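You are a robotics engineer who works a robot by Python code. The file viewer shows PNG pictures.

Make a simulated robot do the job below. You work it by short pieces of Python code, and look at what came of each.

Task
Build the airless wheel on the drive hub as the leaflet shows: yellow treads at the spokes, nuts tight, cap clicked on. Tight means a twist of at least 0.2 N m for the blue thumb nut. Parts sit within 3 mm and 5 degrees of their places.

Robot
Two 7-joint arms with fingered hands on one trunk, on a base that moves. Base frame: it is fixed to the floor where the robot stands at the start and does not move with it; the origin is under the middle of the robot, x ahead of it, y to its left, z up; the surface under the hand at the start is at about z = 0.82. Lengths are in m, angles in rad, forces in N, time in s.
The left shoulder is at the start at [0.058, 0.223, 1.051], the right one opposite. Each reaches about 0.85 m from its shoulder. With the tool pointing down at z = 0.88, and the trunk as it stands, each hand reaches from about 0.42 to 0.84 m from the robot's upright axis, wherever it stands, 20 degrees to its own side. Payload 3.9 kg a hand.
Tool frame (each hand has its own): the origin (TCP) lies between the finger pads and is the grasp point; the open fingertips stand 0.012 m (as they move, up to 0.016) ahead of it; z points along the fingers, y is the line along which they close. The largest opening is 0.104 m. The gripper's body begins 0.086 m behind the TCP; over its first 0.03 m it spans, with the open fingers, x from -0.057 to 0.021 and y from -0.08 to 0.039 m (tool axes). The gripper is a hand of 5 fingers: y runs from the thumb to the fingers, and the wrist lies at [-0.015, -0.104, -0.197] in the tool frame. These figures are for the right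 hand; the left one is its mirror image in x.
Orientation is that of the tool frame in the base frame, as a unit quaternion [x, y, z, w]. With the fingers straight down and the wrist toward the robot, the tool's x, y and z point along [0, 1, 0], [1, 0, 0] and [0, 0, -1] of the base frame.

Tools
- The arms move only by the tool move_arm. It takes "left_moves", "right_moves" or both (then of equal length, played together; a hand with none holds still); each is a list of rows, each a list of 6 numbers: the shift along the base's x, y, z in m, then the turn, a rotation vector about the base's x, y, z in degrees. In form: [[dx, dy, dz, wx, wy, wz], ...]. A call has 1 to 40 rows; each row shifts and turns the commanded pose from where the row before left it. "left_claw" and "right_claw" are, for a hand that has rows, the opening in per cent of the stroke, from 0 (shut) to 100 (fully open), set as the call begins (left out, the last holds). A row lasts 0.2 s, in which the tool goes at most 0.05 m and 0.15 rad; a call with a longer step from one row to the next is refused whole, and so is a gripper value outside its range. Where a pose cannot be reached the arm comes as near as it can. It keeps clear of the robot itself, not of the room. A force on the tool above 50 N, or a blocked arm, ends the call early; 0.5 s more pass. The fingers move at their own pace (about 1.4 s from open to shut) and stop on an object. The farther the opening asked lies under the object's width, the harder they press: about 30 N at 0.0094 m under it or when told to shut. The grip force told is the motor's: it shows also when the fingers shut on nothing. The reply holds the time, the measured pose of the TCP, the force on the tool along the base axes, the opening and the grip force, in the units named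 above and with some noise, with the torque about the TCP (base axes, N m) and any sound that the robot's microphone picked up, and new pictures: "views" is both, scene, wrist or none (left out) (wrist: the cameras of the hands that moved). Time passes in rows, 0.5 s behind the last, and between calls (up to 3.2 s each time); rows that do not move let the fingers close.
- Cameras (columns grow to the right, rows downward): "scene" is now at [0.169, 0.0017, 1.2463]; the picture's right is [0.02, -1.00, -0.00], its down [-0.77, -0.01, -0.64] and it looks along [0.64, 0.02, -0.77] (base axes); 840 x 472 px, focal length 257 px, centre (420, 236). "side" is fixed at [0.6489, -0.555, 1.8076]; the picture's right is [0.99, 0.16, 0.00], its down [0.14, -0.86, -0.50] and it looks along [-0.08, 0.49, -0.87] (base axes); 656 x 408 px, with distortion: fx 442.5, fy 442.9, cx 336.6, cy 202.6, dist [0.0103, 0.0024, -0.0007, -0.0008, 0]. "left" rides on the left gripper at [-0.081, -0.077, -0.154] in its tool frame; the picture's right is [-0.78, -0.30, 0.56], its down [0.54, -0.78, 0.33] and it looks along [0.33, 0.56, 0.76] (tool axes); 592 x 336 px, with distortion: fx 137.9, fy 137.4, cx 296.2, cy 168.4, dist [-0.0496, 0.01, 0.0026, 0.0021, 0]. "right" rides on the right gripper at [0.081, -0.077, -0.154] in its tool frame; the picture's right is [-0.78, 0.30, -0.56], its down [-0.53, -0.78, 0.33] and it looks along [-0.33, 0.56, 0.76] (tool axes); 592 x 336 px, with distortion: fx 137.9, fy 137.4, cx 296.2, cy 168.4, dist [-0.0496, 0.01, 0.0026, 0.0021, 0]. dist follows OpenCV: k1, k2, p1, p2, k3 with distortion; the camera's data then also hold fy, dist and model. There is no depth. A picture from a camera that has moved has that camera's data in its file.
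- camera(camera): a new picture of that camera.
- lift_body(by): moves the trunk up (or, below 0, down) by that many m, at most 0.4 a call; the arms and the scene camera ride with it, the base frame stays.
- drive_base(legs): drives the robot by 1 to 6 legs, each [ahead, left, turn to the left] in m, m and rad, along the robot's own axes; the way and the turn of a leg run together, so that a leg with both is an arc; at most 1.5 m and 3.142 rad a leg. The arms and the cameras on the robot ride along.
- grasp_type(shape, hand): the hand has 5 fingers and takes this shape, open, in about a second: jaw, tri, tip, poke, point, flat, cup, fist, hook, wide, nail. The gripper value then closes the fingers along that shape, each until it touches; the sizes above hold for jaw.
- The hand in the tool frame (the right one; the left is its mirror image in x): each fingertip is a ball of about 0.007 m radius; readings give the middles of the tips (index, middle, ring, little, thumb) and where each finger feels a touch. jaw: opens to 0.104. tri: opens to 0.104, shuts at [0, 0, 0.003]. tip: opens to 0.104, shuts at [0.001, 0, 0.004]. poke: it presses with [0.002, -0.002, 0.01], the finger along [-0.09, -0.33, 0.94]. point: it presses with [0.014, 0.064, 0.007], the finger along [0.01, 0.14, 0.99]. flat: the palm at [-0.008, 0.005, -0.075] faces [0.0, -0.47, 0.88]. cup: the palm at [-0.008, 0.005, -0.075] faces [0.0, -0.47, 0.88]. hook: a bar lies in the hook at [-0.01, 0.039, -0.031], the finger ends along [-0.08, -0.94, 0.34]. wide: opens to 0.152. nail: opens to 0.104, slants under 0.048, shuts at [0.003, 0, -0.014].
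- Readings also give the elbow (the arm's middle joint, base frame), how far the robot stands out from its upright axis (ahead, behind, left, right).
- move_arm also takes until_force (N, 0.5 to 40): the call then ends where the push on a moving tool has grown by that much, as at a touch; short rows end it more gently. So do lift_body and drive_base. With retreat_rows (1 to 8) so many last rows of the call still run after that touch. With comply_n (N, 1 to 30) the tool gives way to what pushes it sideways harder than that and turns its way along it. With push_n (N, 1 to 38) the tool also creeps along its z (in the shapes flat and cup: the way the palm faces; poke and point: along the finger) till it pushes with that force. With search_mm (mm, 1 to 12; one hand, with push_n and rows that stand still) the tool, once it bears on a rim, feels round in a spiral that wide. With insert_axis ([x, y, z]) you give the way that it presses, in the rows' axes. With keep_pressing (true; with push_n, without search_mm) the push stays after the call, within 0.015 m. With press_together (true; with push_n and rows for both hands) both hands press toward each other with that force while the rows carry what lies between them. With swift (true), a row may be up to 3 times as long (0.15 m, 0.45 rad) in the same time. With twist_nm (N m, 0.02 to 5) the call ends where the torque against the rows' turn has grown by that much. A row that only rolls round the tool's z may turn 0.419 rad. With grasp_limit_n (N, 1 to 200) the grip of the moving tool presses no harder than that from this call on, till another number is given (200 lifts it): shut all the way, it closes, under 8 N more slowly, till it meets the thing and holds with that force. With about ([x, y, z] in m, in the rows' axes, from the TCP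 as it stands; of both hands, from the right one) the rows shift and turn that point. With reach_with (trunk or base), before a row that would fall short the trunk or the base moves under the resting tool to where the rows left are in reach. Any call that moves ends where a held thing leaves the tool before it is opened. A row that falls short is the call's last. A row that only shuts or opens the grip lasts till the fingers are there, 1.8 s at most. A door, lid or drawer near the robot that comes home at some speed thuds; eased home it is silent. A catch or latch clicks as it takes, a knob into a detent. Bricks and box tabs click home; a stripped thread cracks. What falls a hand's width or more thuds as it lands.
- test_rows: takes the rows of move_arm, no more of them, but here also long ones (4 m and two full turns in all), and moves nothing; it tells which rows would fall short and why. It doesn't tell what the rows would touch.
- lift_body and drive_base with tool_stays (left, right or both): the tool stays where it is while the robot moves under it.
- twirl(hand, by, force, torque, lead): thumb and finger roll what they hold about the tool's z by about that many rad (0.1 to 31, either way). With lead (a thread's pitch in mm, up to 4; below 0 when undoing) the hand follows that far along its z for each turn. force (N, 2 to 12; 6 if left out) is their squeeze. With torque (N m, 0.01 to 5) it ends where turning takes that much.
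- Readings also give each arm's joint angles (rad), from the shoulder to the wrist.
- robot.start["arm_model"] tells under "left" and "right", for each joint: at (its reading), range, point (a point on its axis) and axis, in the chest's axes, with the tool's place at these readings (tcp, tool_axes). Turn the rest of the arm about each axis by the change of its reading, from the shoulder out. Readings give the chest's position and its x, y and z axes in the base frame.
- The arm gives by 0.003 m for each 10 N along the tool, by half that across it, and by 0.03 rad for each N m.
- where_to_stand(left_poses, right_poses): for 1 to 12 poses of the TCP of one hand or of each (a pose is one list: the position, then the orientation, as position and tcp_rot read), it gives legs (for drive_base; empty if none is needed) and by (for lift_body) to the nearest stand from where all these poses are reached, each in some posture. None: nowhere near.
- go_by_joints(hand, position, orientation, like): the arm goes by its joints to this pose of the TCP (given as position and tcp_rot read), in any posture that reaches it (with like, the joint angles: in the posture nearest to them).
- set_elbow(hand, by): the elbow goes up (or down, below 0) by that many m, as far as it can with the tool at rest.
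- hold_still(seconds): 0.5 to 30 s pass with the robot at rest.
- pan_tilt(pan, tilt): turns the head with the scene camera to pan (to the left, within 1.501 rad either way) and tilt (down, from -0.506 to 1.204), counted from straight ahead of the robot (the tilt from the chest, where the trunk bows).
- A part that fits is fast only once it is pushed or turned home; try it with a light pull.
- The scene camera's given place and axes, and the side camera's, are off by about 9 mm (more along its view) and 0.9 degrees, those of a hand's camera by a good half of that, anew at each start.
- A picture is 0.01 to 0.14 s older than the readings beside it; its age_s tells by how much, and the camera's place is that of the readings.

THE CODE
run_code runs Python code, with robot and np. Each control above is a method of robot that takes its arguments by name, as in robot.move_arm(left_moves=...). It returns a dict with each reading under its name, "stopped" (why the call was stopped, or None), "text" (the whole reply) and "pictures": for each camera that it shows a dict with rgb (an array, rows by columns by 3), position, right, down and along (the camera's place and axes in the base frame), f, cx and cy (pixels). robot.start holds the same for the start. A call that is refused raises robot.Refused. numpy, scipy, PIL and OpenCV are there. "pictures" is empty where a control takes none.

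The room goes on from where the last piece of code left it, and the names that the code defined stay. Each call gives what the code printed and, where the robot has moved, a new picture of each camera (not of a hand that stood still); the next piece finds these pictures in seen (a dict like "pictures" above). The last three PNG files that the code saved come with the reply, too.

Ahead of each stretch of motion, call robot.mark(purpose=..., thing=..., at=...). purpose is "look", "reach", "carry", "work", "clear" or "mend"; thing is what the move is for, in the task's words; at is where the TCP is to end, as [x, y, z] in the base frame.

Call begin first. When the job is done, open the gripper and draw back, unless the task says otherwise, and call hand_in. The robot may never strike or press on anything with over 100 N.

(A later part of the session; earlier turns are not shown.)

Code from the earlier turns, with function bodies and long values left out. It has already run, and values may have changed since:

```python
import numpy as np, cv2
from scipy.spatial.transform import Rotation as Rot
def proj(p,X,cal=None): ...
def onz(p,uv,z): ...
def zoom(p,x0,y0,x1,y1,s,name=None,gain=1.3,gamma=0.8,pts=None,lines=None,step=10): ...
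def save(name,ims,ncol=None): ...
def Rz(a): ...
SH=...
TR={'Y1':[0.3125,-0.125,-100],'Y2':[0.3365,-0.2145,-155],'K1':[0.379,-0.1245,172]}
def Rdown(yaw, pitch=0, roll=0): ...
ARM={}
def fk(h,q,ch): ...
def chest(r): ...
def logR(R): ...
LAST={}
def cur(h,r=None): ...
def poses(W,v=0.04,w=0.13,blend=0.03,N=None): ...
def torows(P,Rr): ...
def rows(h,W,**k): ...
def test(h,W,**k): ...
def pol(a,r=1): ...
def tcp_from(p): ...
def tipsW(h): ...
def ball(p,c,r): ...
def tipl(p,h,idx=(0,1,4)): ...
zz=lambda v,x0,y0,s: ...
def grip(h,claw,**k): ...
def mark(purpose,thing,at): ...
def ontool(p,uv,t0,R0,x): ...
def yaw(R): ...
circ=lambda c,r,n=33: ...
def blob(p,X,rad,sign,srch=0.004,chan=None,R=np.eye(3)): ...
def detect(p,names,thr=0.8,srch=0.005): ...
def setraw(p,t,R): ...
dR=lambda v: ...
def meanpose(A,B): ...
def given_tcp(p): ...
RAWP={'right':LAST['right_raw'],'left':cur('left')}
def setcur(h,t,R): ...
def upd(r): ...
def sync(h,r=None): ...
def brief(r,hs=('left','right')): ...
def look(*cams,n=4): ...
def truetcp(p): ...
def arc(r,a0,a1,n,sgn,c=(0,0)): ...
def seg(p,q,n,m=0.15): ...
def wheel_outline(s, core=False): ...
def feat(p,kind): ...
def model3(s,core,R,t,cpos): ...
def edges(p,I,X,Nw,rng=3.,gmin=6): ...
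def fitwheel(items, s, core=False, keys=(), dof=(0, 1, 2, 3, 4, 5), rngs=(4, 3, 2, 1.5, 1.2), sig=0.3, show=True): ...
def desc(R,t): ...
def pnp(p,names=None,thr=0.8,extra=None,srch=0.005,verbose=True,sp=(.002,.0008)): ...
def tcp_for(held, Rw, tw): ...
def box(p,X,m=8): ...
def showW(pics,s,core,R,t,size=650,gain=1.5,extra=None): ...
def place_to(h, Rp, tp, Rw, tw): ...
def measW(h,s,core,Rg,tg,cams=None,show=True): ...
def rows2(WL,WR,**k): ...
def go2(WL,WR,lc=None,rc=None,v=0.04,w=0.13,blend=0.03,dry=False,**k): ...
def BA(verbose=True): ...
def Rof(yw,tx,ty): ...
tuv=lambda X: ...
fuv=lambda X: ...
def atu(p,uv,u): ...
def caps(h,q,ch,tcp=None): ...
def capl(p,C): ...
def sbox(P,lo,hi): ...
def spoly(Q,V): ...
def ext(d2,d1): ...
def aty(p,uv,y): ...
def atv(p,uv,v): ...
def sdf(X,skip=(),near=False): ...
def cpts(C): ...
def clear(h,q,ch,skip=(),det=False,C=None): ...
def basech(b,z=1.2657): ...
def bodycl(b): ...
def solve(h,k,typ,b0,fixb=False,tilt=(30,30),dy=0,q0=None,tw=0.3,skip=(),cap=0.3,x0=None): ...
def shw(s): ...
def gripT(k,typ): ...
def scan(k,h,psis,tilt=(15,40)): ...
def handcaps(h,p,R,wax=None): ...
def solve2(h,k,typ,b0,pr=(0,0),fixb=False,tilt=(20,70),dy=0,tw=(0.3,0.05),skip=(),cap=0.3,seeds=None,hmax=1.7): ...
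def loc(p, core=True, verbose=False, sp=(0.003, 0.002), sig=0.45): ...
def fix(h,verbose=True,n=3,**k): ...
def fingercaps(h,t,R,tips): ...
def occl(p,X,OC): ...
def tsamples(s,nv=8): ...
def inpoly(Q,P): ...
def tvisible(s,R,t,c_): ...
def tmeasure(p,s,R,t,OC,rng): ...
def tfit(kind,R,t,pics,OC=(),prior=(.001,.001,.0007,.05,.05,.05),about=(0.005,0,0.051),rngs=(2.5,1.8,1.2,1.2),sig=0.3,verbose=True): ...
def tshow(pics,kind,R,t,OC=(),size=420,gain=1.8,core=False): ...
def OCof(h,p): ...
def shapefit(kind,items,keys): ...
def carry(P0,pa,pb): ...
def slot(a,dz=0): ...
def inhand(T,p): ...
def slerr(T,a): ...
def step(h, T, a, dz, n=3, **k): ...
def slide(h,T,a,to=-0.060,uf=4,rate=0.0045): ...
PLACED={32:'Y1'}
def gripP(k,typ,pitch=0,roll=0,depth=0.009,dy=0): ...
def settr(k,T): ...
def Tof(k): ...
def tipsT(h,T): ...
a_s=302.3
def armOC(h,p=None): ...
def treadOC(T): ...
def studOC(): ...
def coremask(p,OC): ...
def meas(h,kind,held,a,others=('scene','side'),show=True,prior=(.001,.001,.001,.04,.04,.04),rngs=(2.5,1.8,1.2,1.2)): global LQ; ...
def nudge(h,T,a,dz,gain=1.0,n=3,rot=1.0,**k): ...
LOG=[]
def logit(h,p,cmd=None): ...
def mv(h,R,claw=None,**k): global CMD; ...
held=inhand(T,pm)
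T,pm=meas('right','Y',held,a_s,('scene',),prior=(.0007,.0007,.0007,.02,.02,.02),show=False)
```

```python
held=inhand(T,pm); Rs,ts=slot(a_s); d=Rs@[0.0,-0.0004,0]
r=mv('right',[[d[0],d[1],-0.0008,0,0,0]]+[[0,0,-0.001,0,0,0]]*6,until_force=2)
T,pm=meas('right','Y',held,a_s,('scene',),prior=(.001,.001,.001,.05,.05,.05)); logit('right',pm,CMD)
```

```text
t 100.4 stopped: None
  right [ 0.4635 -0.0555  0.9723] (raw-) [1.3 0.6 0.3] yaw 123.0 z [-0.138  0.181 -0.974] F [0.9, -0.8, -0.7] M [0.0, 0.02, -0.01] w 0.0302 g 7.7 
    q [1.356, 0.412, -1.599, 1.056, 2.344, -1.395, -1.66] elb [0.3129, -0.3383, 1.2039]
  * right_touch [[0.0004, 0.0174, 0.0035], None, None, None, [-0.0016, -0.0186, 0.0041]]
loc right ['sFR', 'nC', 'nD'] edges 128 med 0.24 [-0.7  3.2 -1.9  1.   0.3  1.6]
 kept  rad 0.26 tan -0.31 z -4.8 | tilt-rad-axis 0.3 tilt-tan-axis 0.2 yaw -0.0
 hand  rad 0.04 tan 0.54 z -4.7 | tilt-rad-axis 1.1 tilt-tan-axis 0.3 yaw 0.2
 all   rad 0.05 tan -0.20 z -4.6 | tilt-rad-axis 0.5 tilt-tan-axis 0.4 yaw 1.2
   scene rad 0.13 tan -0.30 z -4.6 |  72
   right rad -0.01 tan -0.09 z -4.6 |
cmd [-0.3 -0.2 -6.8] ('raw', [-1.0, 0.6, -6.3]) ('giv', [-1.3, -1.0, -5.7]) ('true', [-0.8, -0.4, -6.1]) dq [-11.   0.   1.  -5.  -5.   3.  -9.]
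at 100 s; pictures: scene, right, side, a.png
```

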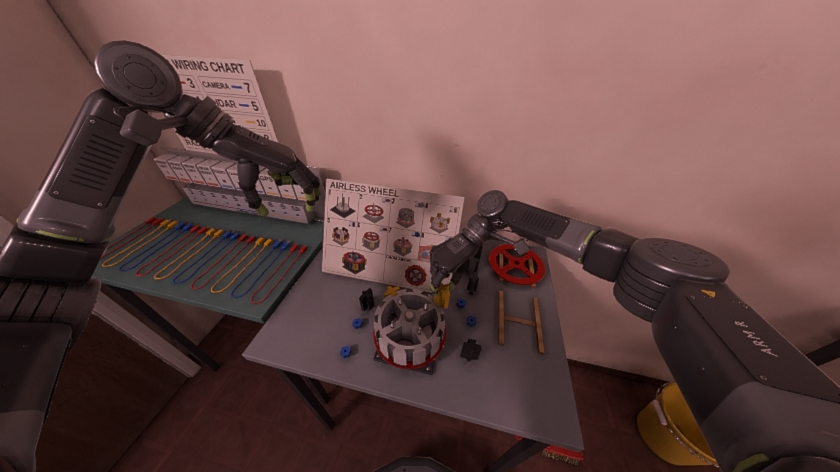

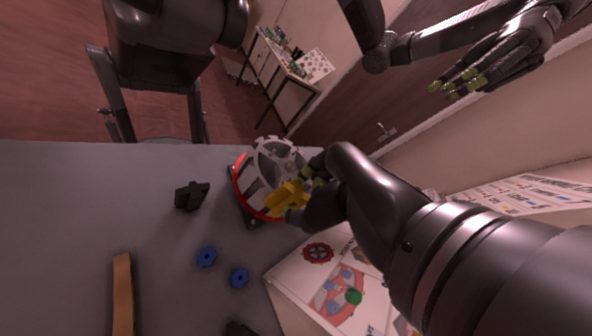

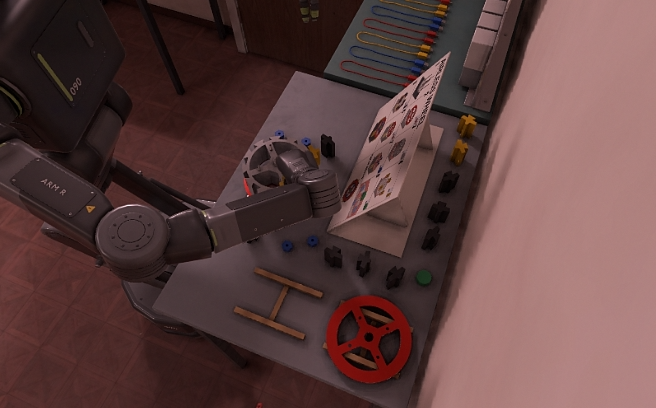

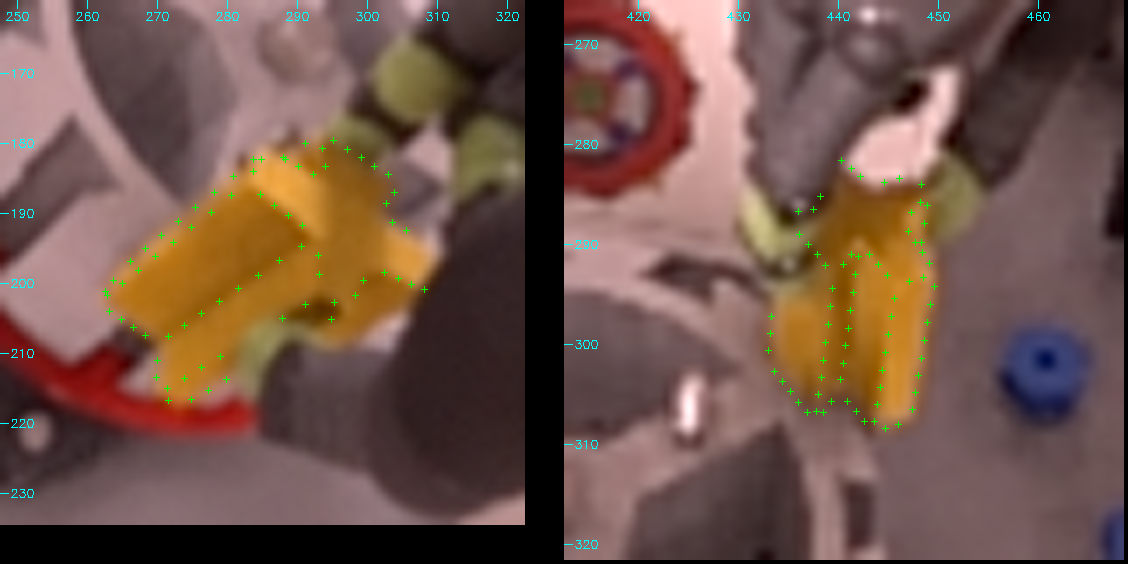

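```python
r=slide('right',T,a_s,to=-0.038)
mark('clear','yellow tread',[0.465,-0.055,0.99])
r=grip('right',39)
p,s_=look('right','scene'); loc(p); loc(s_)
save('a.png',[zoom(p,240,140,340,240,7,gain=1.6),zoom(s_,400,265,475,340,9,gain=1.8)])
```

```text
t 102.7 stopped: None
  right [ 0.4648 -0.0562  0.9386] (raw-) [ 0.4 -0.1  0.1] yaw 122.9 z [-0.138  0.181 -0.974] F [-0.1, 0.0, -0.4] M [0.01, 0.01, 0.04] w 0.0302 g 8.0 
    q [1.295, 0.38, -1.592, 0.988, 2.316, -1.388, -1.716] elb [0.3086, -0.3286, 1.1846]
  * right_touch [[0.0, 0.0168, 0.0031], None, None, None, [-0.0016, -0.0181, 0.0045]]
t 104.2 stopped: None
  right [ 0.4648 -0.0561  0.9388] (raw-) [ 0.5 -0.1  0. ] yaw 123.0 z [-0.138  0.182 -0.974] F [0.3, 0.4, 0.2] M [-0.01, -0.01, 0.03] w 0.0401 g 0.0 
    q [1.295, 0.38, -1.592, 0.988, 2.316, -1.388, -1.716] elb [0.3086, -0.3286, 1.1846]
  * right_mean force [-0.05, 0.04, -0.18]
    tips [[0.0003, 0.0277, 0.0037], [-0.0092, -0.0035, -0.0478], [-0.0247, -0.0072, -0.0576], [-0.0364, -0.0084, -0.0635], [-0.0001, -0.0275, 0.0033]]
at 104 s; pictures: scene, right, side, a.png
```

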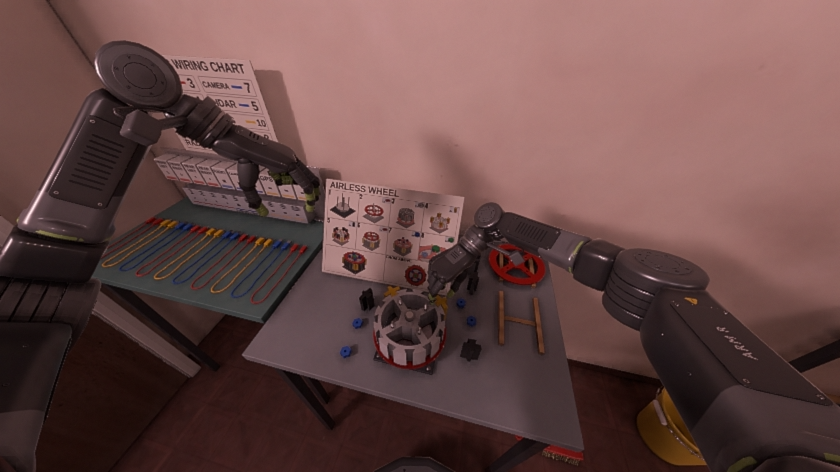

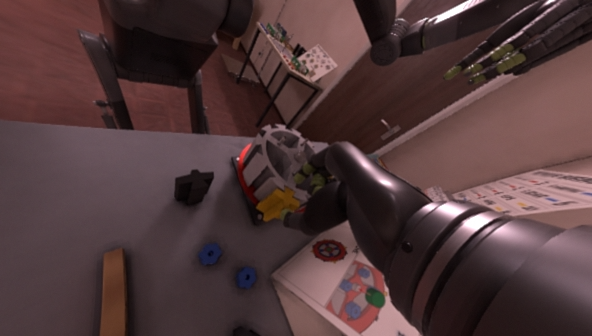

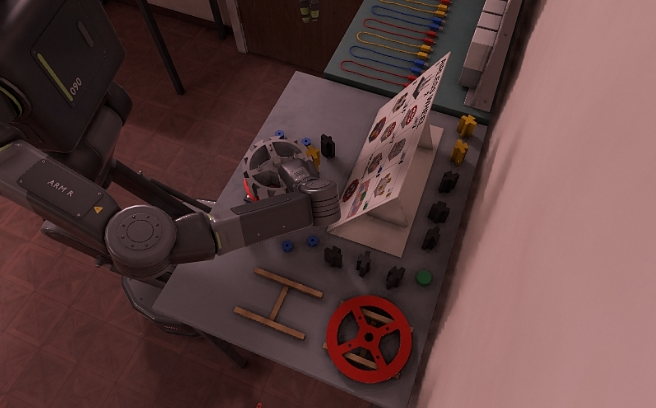

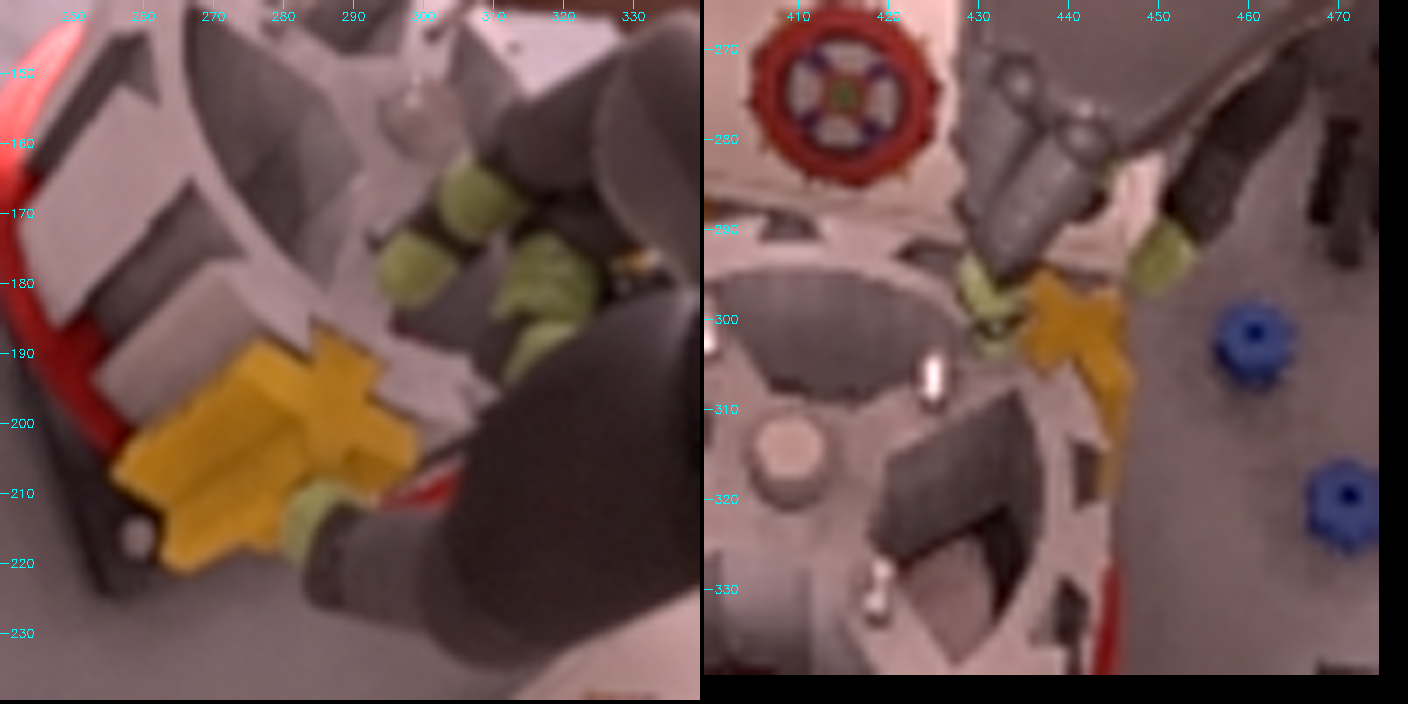

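```python
PLACED[302]='Y2'
def jac(h,q,ch):
    pp,RR,P,X=fk(h,q,ch); return np.r_[np.cross(X,pp-P).T,X.T],pp,RR,P
def follow(h,q,ch,P,Rr,wt=np.ones(7),pull=None):
    # min-norm tracking of a pose list
    A=ARM[h]; q=np.array(q,float); Q=[]; Wi=np.diag(1/np.array(wt,float))
    for p,R in zip(P,Rr):
        for it in range(4):
            J,pp,RR,_=jac(h,q,ch); e=np.r_[p-pp,logR(R@RR.T)]; Ji=Wi@J.T@np.linalg.inv(J@Wi@J.T+1e-6*np.eye(6))
            dq=Ji@e
            if pull is not None and it==0: dq+=(np.eye(7)-Ji@J)@pull(q)
            q=np.clip(q+dq/max(1,np.abs(dq).max()/0.3),A['lo'],A['hi'])
        Q.append(q)
    return np.array(Q)
chH=chest(LAST); chL=chest(robot.start)
DATA=[('right',chH,[1.356,0.412,-1.599,1.056,2.344,-1.395,-1.66],[1.295,0.38,-1.592,0.988,2.316,-1.388,-1.716]),
('right',chH,[1.405,-0.002,-1.581,0.771,2.103,-1.363,-1.466],[1.323,-0.054,-1.628,0.644,2.11,-1.326,-1.576]),
('right',chH,[1.208,0.677,-2.03,2.309,0.286,-1.587,2.053],[1.356,0.707,-1.916,2.464,0.499,-1.686,2.009]),
('right',chH,[1.607,1.033,-1.948,2.211,0.721,-1.021,1.312],[1.258,0.682,-2.007,2.367,0.347,-1.627,2.049]),
('right',chH,[1.356,0.707,-1.916,2.464,0.499,-1.686,2.009],[1.422,0.023,-1.583,0.819,2.112,-1.346,-1.428]),
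('right',chH,[1.323,-0.054,-1.628,0.646,2.11,-1.325,-1.574],[0.792,1.337,-1.621,2.334,-0.185,-0.674,1.419]),
('right',chH,[0.77,1.302,-1.663,2.243,-0.3,-0.616,1.497],[1.381,0.442,-1.606,1.119,2.344,-1.361,-1.625]),
('right',chL,[2.063,0.705,-0.974,1.944,1.47,-2.012,1.143],[1.644,1.073,-1.381,1.932,0.997,-1.374,1.096]),
('right',chL,[1.686,1.197,-1.311,2.225,1.077,-1.522,1.197],[2.243,0.145,-1.662,1.965,1.475,-1.717,2.089]),
('left',chL,[1.897,0.445,-0.791,1.456,1.019,-2.012,0.709],[1.391,1.234,-0.963,2.117,1.241,-1.33,0.611]),
('left',chL,[1.311,1.449,-0.923,2.171,1.367,-1.197,0.471],[1.641,0.449,-0.915,1.737,1.918,-1.6,-0.45]),
('left',chL,[1.616,0.447,-0.927,1.738,1.906,-1.604,-0.475],[1.452,0.492,-0.969,1.817,1.798,-1.511,-0.548]),
('left',chL,[1.452,0.492,-0.969,1.817,1.798,-1.513,-0.546],[1.51,1.004,-0.754,1.792,1.855,-1.623,-0.386])]
for h,ch,qa,qb in DATA:
    pa,Ra,_,_=fk(h,qa,ch); pb,Rb,Pb,_=fk(h,qb,ch); s_=np.linspace(0,1,30); rv=logR(Rb@Ra.T)
    Q=follow(h,qa,ch,[pa+(pb-pa)*k for k in s_],[Rot.from_rotvec(rv*k).as_matrix()@Ra for k in s_])
    print(h,'q diff',(np.array(qb)-Q[-1]).round(2),'elbow real',Pb[3].round(3),'diff',(Pb[3]-fk(h,Q[-1],ch)[2][3]).round(3))
```

```text
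right q diff [-0.01  0.    0.02 -0.   -0.02 -0.01  0.01] elbow real [ 0.31  -0.324  1.186] diff [-0.001 -0.    -0.002]
right q diff [ 0.01 -0.   -0.03  0.    0.03  0.01 -0.  ] elbow real [ 0.327 -0.184  1.19 ] diff [0.001 0.    0.002]
right q diff [ 0.01 -0.   -0.01 -0.    0.    0.    0.  ] elbow real [ 0.265 -0.42   1.209] diff [0.001 0.    0.001]
right q diff [ 0.02 -0.01 -0.02 -0.    0.01  0.01  0.02] elbow real [ 0.261 -0.414  1.182] diff [0.003 0.002 0.005]
right q diff [-0.05  0.    0.12 -0.   -0.12 -0.04  0.03] elbow real [ 0.335 -0.209  1.222] diff [-0.002 -0.001 -0.013]
right q diff [ 0.23  0.   -0.26  0.   -0.05 -0.01  0.09] elbow real [ 0.078 -0.536  1.204] diff [ 0.013 -0.     0.012]
right q diff [-0.41  0.21  0.91  0.    2.26 -2.55 -2.68] elbow real [ 0.31  -0.344  1.213] diff [-0.018 -0.058 -0.112]
right q diff [ 0.14  0.02 -0.17 -0.    0.04  0.06  0.04] elbow real [ 0.23  -0.502  1.038] diff [-0.002 -0.003  0.021]
right q diff [ 0.28  0.01 -0.25 -0.    0.2   0.29  0.06] elbow real [ 0.344 -0.251  1.208] diff [-0.031 -0.003  0.081]
left q diff [ 0.3   0.12 -0.39  0.    0.08  0.17  0.07] elbow real [0.177 0.526 1.02 ] diff [-0.013  0.015  0.049]
left q diff [-0.02 -0.01  0.02 -0.   -0.01 -0.02  0.01] elbow real [0.359 0.35  1.034] diff [ 0.001 -0.003 -0.004]
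left q diff [-0.01 -0.    0.01 -0.   -0.01 -0.01  0.  ] elbow real [0.345 0.363 0.978] diff [ 0.    -0.001 -0.002]
left q diff [-0.01 -0.01  0.01 -0.   -0.01 -0.01  0.  ] elbow real [0.243 0.492 1.023] diff [ 0.001 -0.001 -0.002]
at 104 s; pictures: none, as the robot has not moved
```

```python
import inspect
print(ARM['right']['lo'],ARM['right']['hi'],ARM['left']['lo'],ARM['left']['hi'])
sc,sd=look('scene','side')
save('a.png',[zoom(sc,120,0,720,472,2)]); save('b.png',[zoom(sd,0,0,656,408,2)])
```

```text
[-1.1519 -0.4014 -2.5656  0.0349 -2.8623 -2.0071 -3.002 ] [2.9671 2.5656 2.5656 2.5133 2.8623 2.0071 3.002 ] [-1.1519 -0.4014 -2.5656  0.0349 -2.8623 -2.0071 -3.002 ] [2.9671 2.5656 2.5656 2.5133 2.8623 2.0071 3.002 ]
at 104 s; pictures: a.png, b.png
```

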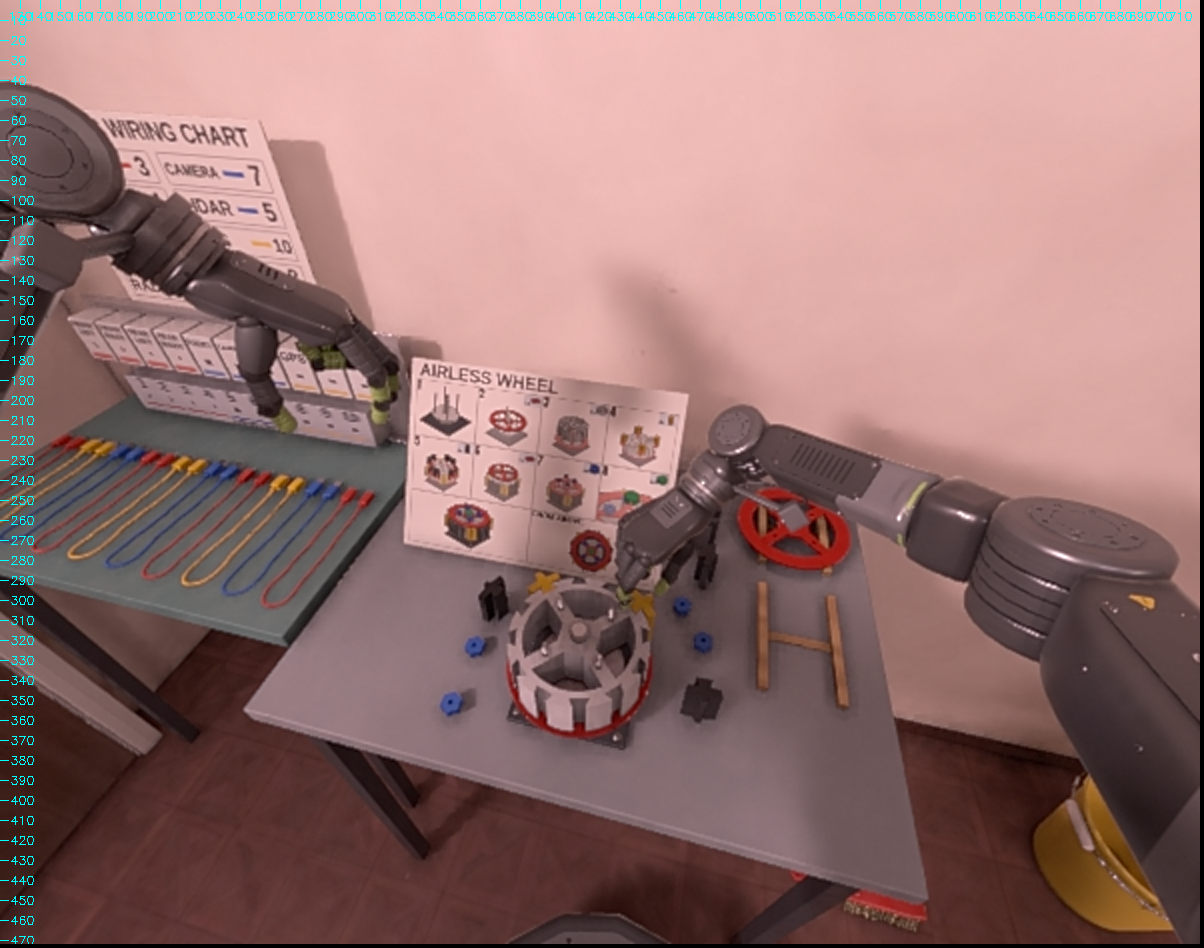

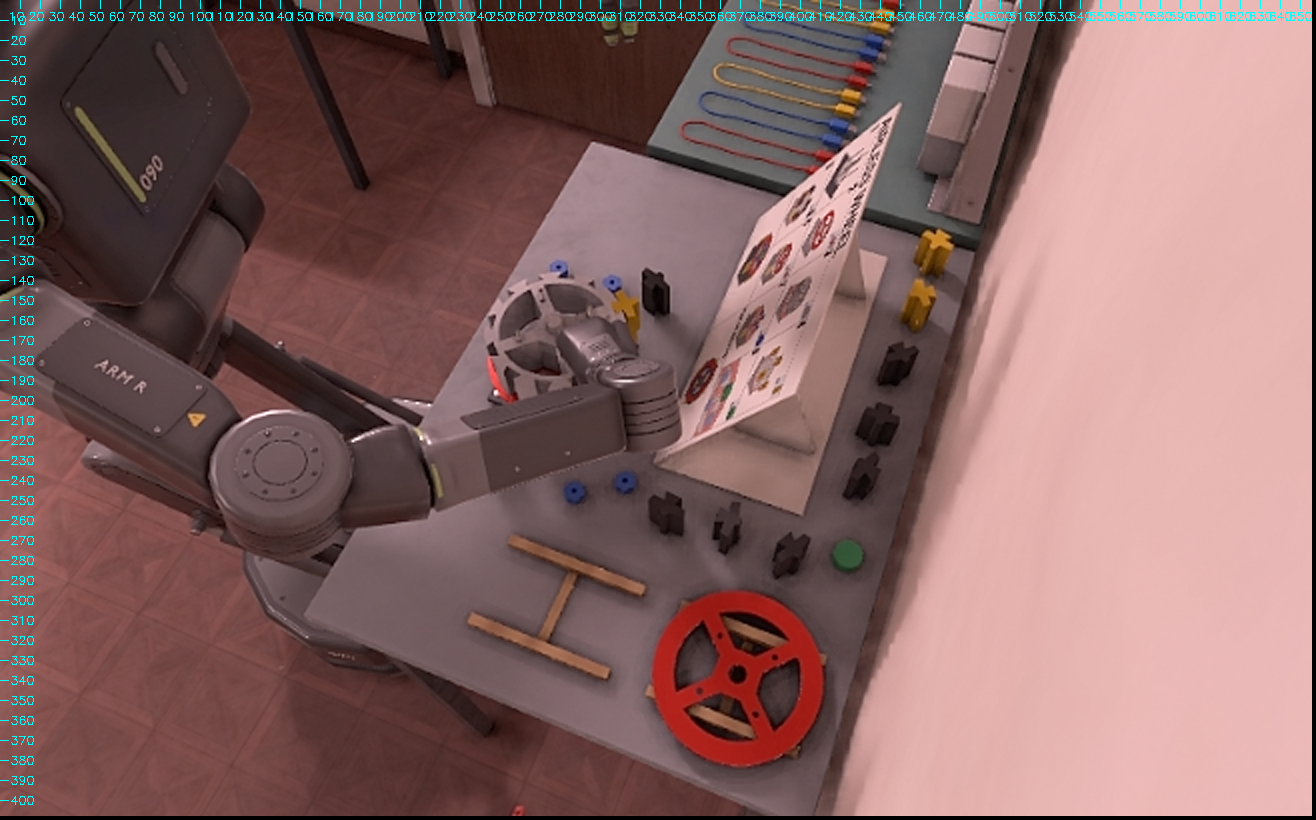

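```python
import time,os
print(os.cpu_count())
t0=time.time()
for b0,pr in (((0.05,0.65,0),(15,10)),((0.05,0.65,0),(15,-10)),((0.1,0.45,40),(15,0))):
    s=solve2('right','Y4',270,b0,pr,tilt=(25,50),skip=('Y3',)); print(round(time.time()-t0,1),shw(s))
```

```text
2
2.9 {'ok': True, 'q': array([ 1.1 ,  0.24, -1.49,  0.69,  0.06, -0.82,  1.52]), 'base': array([0.078, 0.691, 0.238]), 'pitch': 25, 'roll': -6, 'psi': -30, 'cl': [(20, 'leaf', 'flange'), (20, 'rack', 'cam'), (22, 'table', 'thumb2'), (23, 'wall', 'index')]}
3.2 {'ok': True, 'q': array([ 1.08,  0.1 , -1.32,  0.5 , -0.05, -0.71,  1.41]), 'base': array([ 0.075,  0.697, -3.048]), 'pitch': 25, 'roll': -6, 'psi': -30, 'cl': [(20, 'rack', 'cam'), (20, 'leaf', 'flange'), (22, 'table', 'thumb2'), (23, 'wall', 'index')]}
6.5 {'ok': True, 'q': array([ 1.13,  0.29, -1.58,  0.77,  0.1 , -0.85,  1.57]), 'base': array([0.086, 0.7  , 0.198]), 'pitch': 25, 'roll': -6, 'psi': -30, 'cl': [(20, 'rack', 'cam'), (20, 'leaf', 'flange'), (22, 'table', 'thumb2'), (23, 'wall', 'index')]}
at 104 s; pictures: none, as the robot has not moved
```

```python
RES={}
def broad(k,skip=(),tilt=(12,50),dy=0,hs=('right','left'),typs=(0,90,180,270),tmax=100):
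    t0=time.time(); v=tuv(np.r_[TR[k][:2],0])[1]
    for h in hs:
        sg=1 if h=='right' else -1
        for typ in typs:
            best=[]
            for b0,pr in (((0.17,v+sg*0.2,0),(0,0)),((0.15,v-0.1,50*sg),(0,-20)),((0.15,v+sg*0.3,-30*sg),(0,20)),((0.15,v-0.2,10),(0,35*sg)),((0.15,v,0),(0,-35*sg))):
                b0=(b0[0],float(np.clip(b0[1],-0.15,0.68)),b0[2])
                try: s=solve2(h,k,typ,b0,pr,tilt=tilt,skip=skip,dy=dy,tw=(0.05,0.02))
                except Exception as e: continue
                if s['ok'] and bodycl(s['base']).min()>0.025: best.append(s)
            best.sort(key=lambda s:-s['cl'][0][0]); RES[k,h,typ,tilt]=best
            if best: s=best[0]; print(k,h,typ,'psi',s['psi'],'pitch',s['pitch'],'roll',s['roll'],'base',s['base'],'q',s['q'],s['cl'][:3],round(time.time()-t0))
            else: print(k,h,typ,None)
broad('Y4',skip=('Y3',))
```

```text
Y4 right 0 psi -120 pitch -12 roll 37 base [ 0.032  0.7   22.209] q [ 1.1   0.47 -1.2   0.5   0.48 -1.27  2.79] [(-7, 'rack', 'cam'), (-7, 'rack', 'wrist'), (-2, 'rack', 'flange')] 6
Y4 right 90 psi 150 pitch -12 roll -50 base [ 0.158  0.205 51.438] q [ 1.3   0.79 -2.02  0.84 -0.11  0.82  0.05] [(-1, 'wall', 'wrist'), (-1, 'leaf', 'fore'), (6, 'wall', 'flange')] 14
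Y4 right 180 psi 60 pitch 10 roll 9 base [ 0.157  0.206 53.493] q [ 1.33  0.9  -1.97  1.06  2.66 -0.33 -0.94] [(2, 'leaf', 'cam'), (2, 'leaf', 'fore'), (2, 'wall', 'palm2')] 20
Y4 right 270 psi -30 pitch 12 roll -1 base [ 0.082  0.7   15.038] q [ 1.39  0.7  -2.04  1.09  0.62 -0.77  1.7 ] [(0, 'rack', 'cam'), (0, 'leaf', 'wrist'), (0, 'leaf', 'flange')] 27
Y4 left 0 psi -120 pitch -12 roll 50 base [ 0.088  0.227 -8.64 ] q [ 1.01  0.56 -0.99  0.51  2.04 -0.91 -2.69] [(-1, 'rack', 'flange'), (6, 'rack', 'thumb'), (7, 'rack', 'wrist')] 34
Y4 left 90 psi 150 pitch -12 roll -36 base [  0.172   0.096 -39.458] q [ 1.36  0.29  2.11  1.1  -2.43 -1.01  2.8 ] [(-7, 'wall', 'wrist'), (-7, 'leaf', 'fore'), (4, 'wall', 'flange')] 51
Y4 left 180 psi 60 pitch -12 roll -2 base [ -0.012   0.212 -53.927] q [ 1.34  1.19 -2.37  0.51  1.99 -0.97  1.59] [(-18, 'leaf', 'fore'), (-18, 'wall', 'cam'), (-6, 'wall', 'stalk')] 66
Y4 left 270 psi -30 pitch -9 roll -2 base [ 0.214  0.045 -1.702] q [ 1.08  0.83 -1.23  0.85  1.56 -0.88 -0.38] [(3, 'leaf', 'cam'), (3, 'leaf', 'wrist'), (3, 'wall', 'index')] 81
at 104 s; pictures: none, as the robot has not moved
```

```python
broad('Y4',skip=('Y3',),tilt=(10,45),dy=8,hs=('left',),typs=(311,229))
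broad('Y4',skip=('Y3',),tilt=(10,45),dy=8,hs=('right',),typs=(311,229,131))
```

```text
Y4 left 311 psi -79 pitch 10 roll 31 base [ 0.06   0.29  -8.109] q [ 1.12  0.46 -1.39  0.57 -0.91  0.43  1.43] [(16, 'leaf', 'cam'), (16, 'rack', 'flange'), (21, 'green', 'thumb2')] 6
Y4 left 229 psi 3 pitch 8 roll -14 base [  0.034   0.31  -27.812] q [ 1.33  0.92 -1.95  1.09  0.68 -0.53  1.78] [(-4, 'leaf', 'cam'), (-4, 'leaf', 'wrist'), (-3, 'rack', 'palm2')] 22
Y4 right 311 psi -79 pitch 10 roll 44 base [0.031 0.7   6.618] q [ 1.07  0.28 -1.45  0.51  0.04 -0.76  2.59] [(11, 'leaf', 'flange'), (11, 'rack', 'cam'), (21, 'green', 'thumb2')] 17
Y4 right 229 psi 3 pitch 8 roll -28 base [0.086 0.7   7.317] q [ 1.41  0.46 -2.16  0.94  0.62 -0.62  1.11] [(11, 'leaf', 'flange'), (11, 'leaf', 'wrist'), (11, 'rack', 'palm1')] 32
Y4 right 131 psi 108 pitch -4 roll -20 base [ 0.114  0.235 85.176] q [ 0.44  1.69 -1.34  1.32 -0.03  0.45  0.91] [(25, 'leaf', 'fore'), (26, 'green', 'index2'), (26, 'rack', 'curl')] 50
at 104 s; pictures: none, as the robot has not moved
```

```python
print('door',tuv(onz(sd,(290,65),0)),tuv(onz(sd,(243,52),0)),'legs',tuv(onz(sd,(181,93),0)),tuv(onz(sd,(222,37),0)))
def gripD(k,typ,pitch=0,roll=0,depth=0.009,dy=0):
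    x,y,a=TR[k]; s=SH[k[0]]
    if typ%90==0: o=[5.0 if typ%180 else (s['t']+s['h']-s['d'])/2,0]
    else: o=[6.0 if k[0]=='Y' else 5.7,(1.9 if k[0]=='Y' else 2.6)*(1 if typ in(49,229) else -1)]
    R=Rdown(a-typ+dy,pitch,roll); c_=np.r_[x,y,0.880-depth]+Rz(a)@np.r_[o,0]/1000
    return c_-R@[0,-0.0006,0.0035],R
def heldcaps(p,R,held):
    T=(R@held[0],p+R@held[1]); return [('held',T[1]+T[0]@[0.005,0,0.02],T[1]+T[0]@[0.005,0,0.045],0.024)]
def simp(h,q,ch,W,skip=(),held=None,verbose=True,**k):
    P,Rr=poses(W,**k); Q=follow(h,q,ch,P,Rr.as_matrix()); out=[]
    for q_,p_,R_ in zip(Q,P,Rr.as_matrix()):
        C=caps(h,q_,ch); C=C+(heldcaps(p_,R_,held) if held is not None and p_[2]>0.93 else [])
        c_=clear(h,q_,ch,skip,True,C); pp,RR,PP,_=fk(h,q_,ch); out.append(c_[0][0])
        if verbose: print(tuv(p_).round(3),'e%.0f'%(np.linalg.norm(pp-p_)*1000),q_.round(2),'elb',tuv(PP[3]).round(2),c_[:3])
    return Q,min(out)
def xfer(p,R,chA,chB):
    D=chB[0]@chA[0].T; return chB[1]+D@(p-chA[1]),D@R
for b0 in ((0.158,0.205,51),(0.12,0.15,45),(0.17,0.1,30)):
    s=solve2('right','Y3',90,b0,(-5,-20),tilt=(8,40),tw=(0.3,0.05)); print(shw(s),bodycl(s['base']).round(3))
    s=solve2('right','Y3',90,b0,(-5,-20),tilt=(8,40),tw=(0.3,0.05),fixb=True); print(' fix',shw(s),bodycl(s['base']).round(3))
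```

```text
door [-0.1925  1.2972  0.    ] [-0.489   1.2911  0.    ] legs [-0.6545  0.8817  0.    ] [-0.6628  1.3573 -0.    ]
{'ok': True, 'q': array([ 1.63,  1.01, -2.37,  1.28, -0.47,  0.42,  1.34]), 'base': array([ 0.157,  0.206, 53.494]), 'pitch': -5, 'roll': -20, 'psi': 106, 'cl': [(23, 'leaf', 'cam'), (23, 'leaf', 'fore'), (23, 'wall', 'wrist'), (33, 'table', 'index2')]} [0.03  0.03  0.194 0.03  0.205 0.141]
 fix {'ok': True, 'q': array([ 1.62,  0.93, -2.37,  1.23, -0.44,  0.44,  1.34]), 'base': array([ 0.158,  0.205, 51.   ]), 'pitch': -6, 'roll': -20, 'psi': 106, 'cl': [(22, 'leaf', 'fore'), (22, 'leaf', 'cam'), (22, 'wall', 'wrist'), (33, 'table', 'index2')]} [0.034 0.03  0.195 0.03  0.203 0.142]
{'ok': True, 'q': array([ 1.63,  1.01, -2.37,  1.28, -0.47,  0.42,  1.34]), 'base': array([ 0.157,  0.206, 53.493]), 'pitch': -5, 'roll': -20, 'psi': 106, 'cl': [(23, 'leaf', 'cam'), (23, 'leaf', 'fore'), (23, 'wall', 'wrist'), (33, 'table', 'index2')]} [0.03  0.03  0.194 0.03  0.205 0.141]
 fix {'ok': True, 'q': array([ 1.44,  0.46, -2.37,  0.54, -0.2 ,  0.8 ,  1.27]), 'base': array([ 0.12,  0.15, 45.  ]), 'pitch': -8, 'roll': -17, 'psi': 106, 'cl': [(0, 'leaf', 'fore'), (19, 'leaf', 'cam'), (21, 'wall', 'wrist'), (31, 'leaf', 'stalk')]} [0.081 0.063 0.193 0.097 0.166 0.208]
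{'ok': True, 'q': array([ 1.63,  1.05, -2.37,  1.29,  2.66, -0.42, -1.8 ]), 'base': array([ 0.155,  0.207, 54.704]), 'pitch': -5, 'roll': -20, 'psi': 106, 'cl': [(23, 'leaf', 'cam'), (23, 'leaf', 'fore'), (23, 'wall', 'wrist'), (33, 'table', 'index2')]} [0.03  0.032 0.195 0.03  0.206 0.142]
 fix {'ok': True, 'q': array([ 1.37,  0.1 , -2.16,  0.5 ,  2.66, -0.56, -1.86]), 'base': array([ 0.17,  0.1 , 30.  ]), 'pitch': -8, 'roll': -31, 'psi': 106, 'cl': [(-32, 'leaf', 'fore'), (6, 'leaf', 'wrist'), (17, 'leaf', 'cam'), (24, 'leaf', 'flange')]} [0.065 0.062 0.135 0.121 0.1   0.226]
at 104 s; pictures: none, as the robot has not moved
```

```python
ys=np.linspace(-0.12,0.12,7)
hip=np.array([[-0.0285+0.075*np.cos(a),y,0.98-0.075*np.sin(a)] for y in ys for a in (0,.4,.8,1.2,1.57)])
th=np.array([[-0.04+(z-0.82)*0.57,y,z] for y in ys[[0,-1]] for z in (0.6,0.7,0.78,0.82,0.88)])
bc=np.array([[0.262*np.cos(a),0.262*np.sin(a),0.2] for a in np.linspace(0,6.28,40)])
sd=look('side',n=8)
save('a.png',[zoom(sd,0,0,300,360,4,gain=2.2,gamma=0.7,pts=proj(sd,np.r_[hip,th,bc]))])
```

```text
at 104 s; pictures: a.png
```

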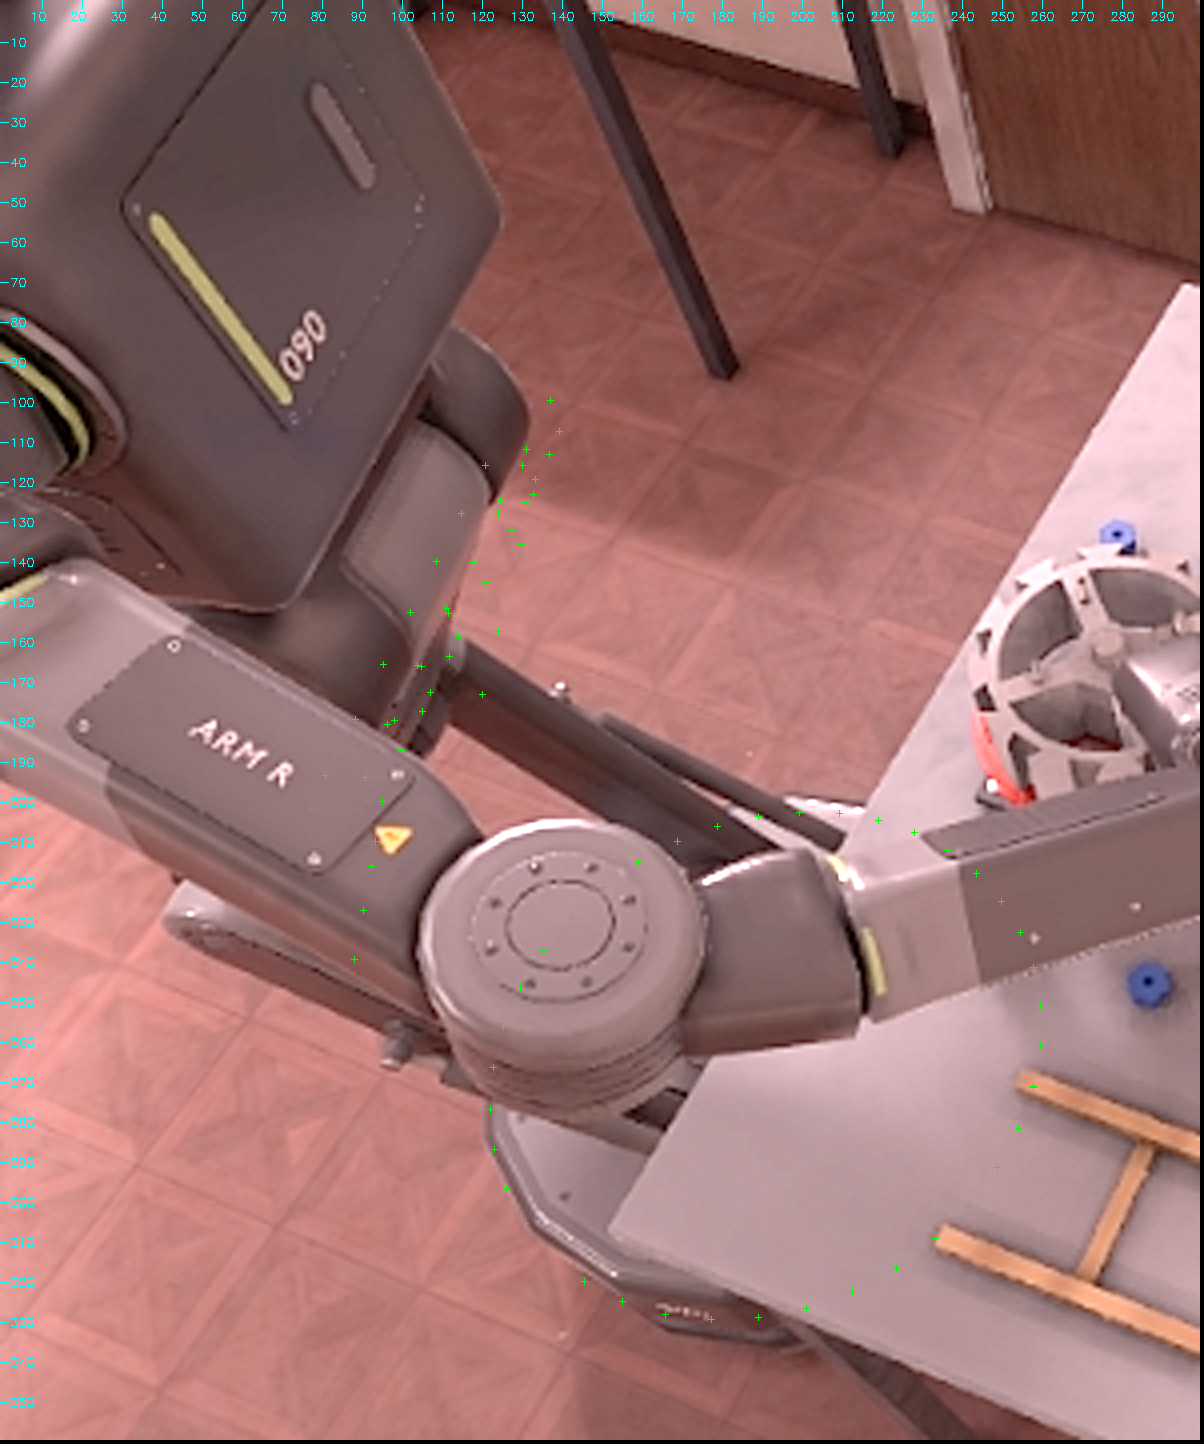

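```python
h='right'; ch0=chest(LAST); q0=np.array(LAST['right_joint angles']); t0_,R0_=cur(h)
B1=(0.155,0.207,54); ch1=basech(B1,1.268)
pg,Rg=gripD('Y3',90,-5,-20); print(tuv(pg))
top=pg+fuv([0.0,0,0.27]); Cw=top+fuv([-0.05,-0.01,0.02])
Cp,CR=xfer(Cw,Rg,ch1,ch0); print('carry at S0',Cp,yaw(CR))
Q,m=simp(h,q0,ch0,[(t0_,R0_),(t0_+[0,0,0.07],R0_),(Cp,CR)],verbose=False); print(Q[-1].round(2),m)
Q2,m=simp(h,Q[-1],ch1,[(Cw,Rg),(top,Rg),(pg,Rg)],skip=('Y3',),v=0.03)
```

```text
[0.8024 0.3696 0.8742]
carry at S0 [ 0.4751 -0.3922  1.1661] 64.65806401788852
[ 1.83  1.32 -1.6   1.68  1.85 -1.18 -0.91] 2
[0.752 0.36  1.164] e0 [ 1.83  1.32 -1.6   1.68  1.85 -1.18 -0.91] elb [ 0.65 -0.02  1.29] [(63, 'wall', 'wrist'), (68, 'leaf', 'index2'), (87, 'wall', 'fore')]
[0.763 0.362 1.16 ] e0 [ 1.82  1.31 -1.6   1.63  1.86 -1.17 -0.95] elb [ 0.65 -0.02  1.29] [(53, 'wall', 'wrist'), (69, 'leaf', 'index2'), (77, 'wall', 'flange')]
[0.783 0.366 1.151] e0 [ 1.8   1.28 -1.61  1.54  1.88 -1.16 -1.02] elb [ 0.66 -0.01  1.29] [(33, 'wall', 'wrist'), (56, 'wall', 'flange'), (58, 'wall', 'thumb2')]
[0.8   0.369 1.129] e0 [ 1.75  1.26 -1.62  1.48  1.9  -1.12 -1.09] elb [ 0.66 -0.    1.29] [(17, 'wall', 'wrist'), (40, 'wall', 'flange'), (41, 'wall', 'thumb2')]
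[0.802 0.37  1.1  ] e0 [ 1.7   1.26 -1.64  1.48  1.91 -1.05 -1.12] elb [ 0.66 -0.    1.28] [(15, 'wall', 'wrist'), (38, 'wall', 'flange'), (39, 'wall', 'thumb2')]
[0.802 0.37  1.072] e0 [ 1.65  1.27 -1.66  1.48  1.91 -0.98 -1.14] elb [ 0.66 -0.    1.28] [(15, 'wall', 'wrist'), (38, 'wall', 'flange'), (39, 'wall', 'thumb2')]
[0.802 0.37  1.043] e0 [ 1.59  1.26 -1.68  1.48  1.92 -0.91 -1.17] elb [ 0.66 -0.    1.27] [(15, 'wall', 'wrist'), (38, 'wall', 'flange'), (39, 'wall', 'thumb2')]
[0.802 0.37  1.014] e0 [ 1.54  1.25 -1.7   1.47  1.93 -0.84 -1.2 ] elb [0.66 0.   1.26] [(16, 'wall', 'wrist'), (38, 'wall', 'flange'), (38, 'leaf', 'cam')]
[0.802 0.37  0.985] e0 [ 1.48  1.24 -1.72  1.45  1.95 -0.78 -1.24] elb [0.66 0.01 1.25] [(10, 'leaf', 'cam'), (16, 'wall', 'wrist'), (22, 'leaf', 'stalk')]
[0.802 0.37  0.957] e0 [ 1.42  1.22 -1.73  1.42  1.97 -0.72 -1.29] elb [0.66 0.01 1.25] [(-15, 'leaf', 'cam'), (-3, 'leaf', 'stalk'), (16, 'wall', 'wrist')]
[0.802 0.37  0.928] e0 [ 1.36  1.19 -1.74  1.38  2.01 -0.66 -1.34] elb [0.66 0.02 1.24] [(-5, 'leaf', 'cam'), (7, 'leaf', 'stalk'), (17, 'wall', 'wrist')]
[0.802 0.37  0.901] e0 [ 1.3   1.16 -1.73  1.34  2.05 -0.61 -1.4 ] elb [0.66 0.03 1.23] [(8, 'leaf', 'cam'), (18, 'wall', 'wrist'), (20, 'leaf', 'stalk')]
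[0.802 0.37  0.883] e0 [ 1.25  1.14 -1.73  1.3   2.08 -0.59 -1.45] elb [0.66 0.03 1.22] [(16, 'leaf', 'fore'), (17, 'leaf', 'cam'), (18, 'wall', 'wrist')]
[0.802 0.37  0.874] e0 [ 1.23  1.13 -1.72  1.28  2.1  -0.57 -1.47] elb [0.66 0.04 1.21] [(10, 'leaf', 'fore'), (19, 'wall', 'wrist'), (21, 'leaf', 'cam')]
at 104 s; pictures: none, as the robot has not moved
```

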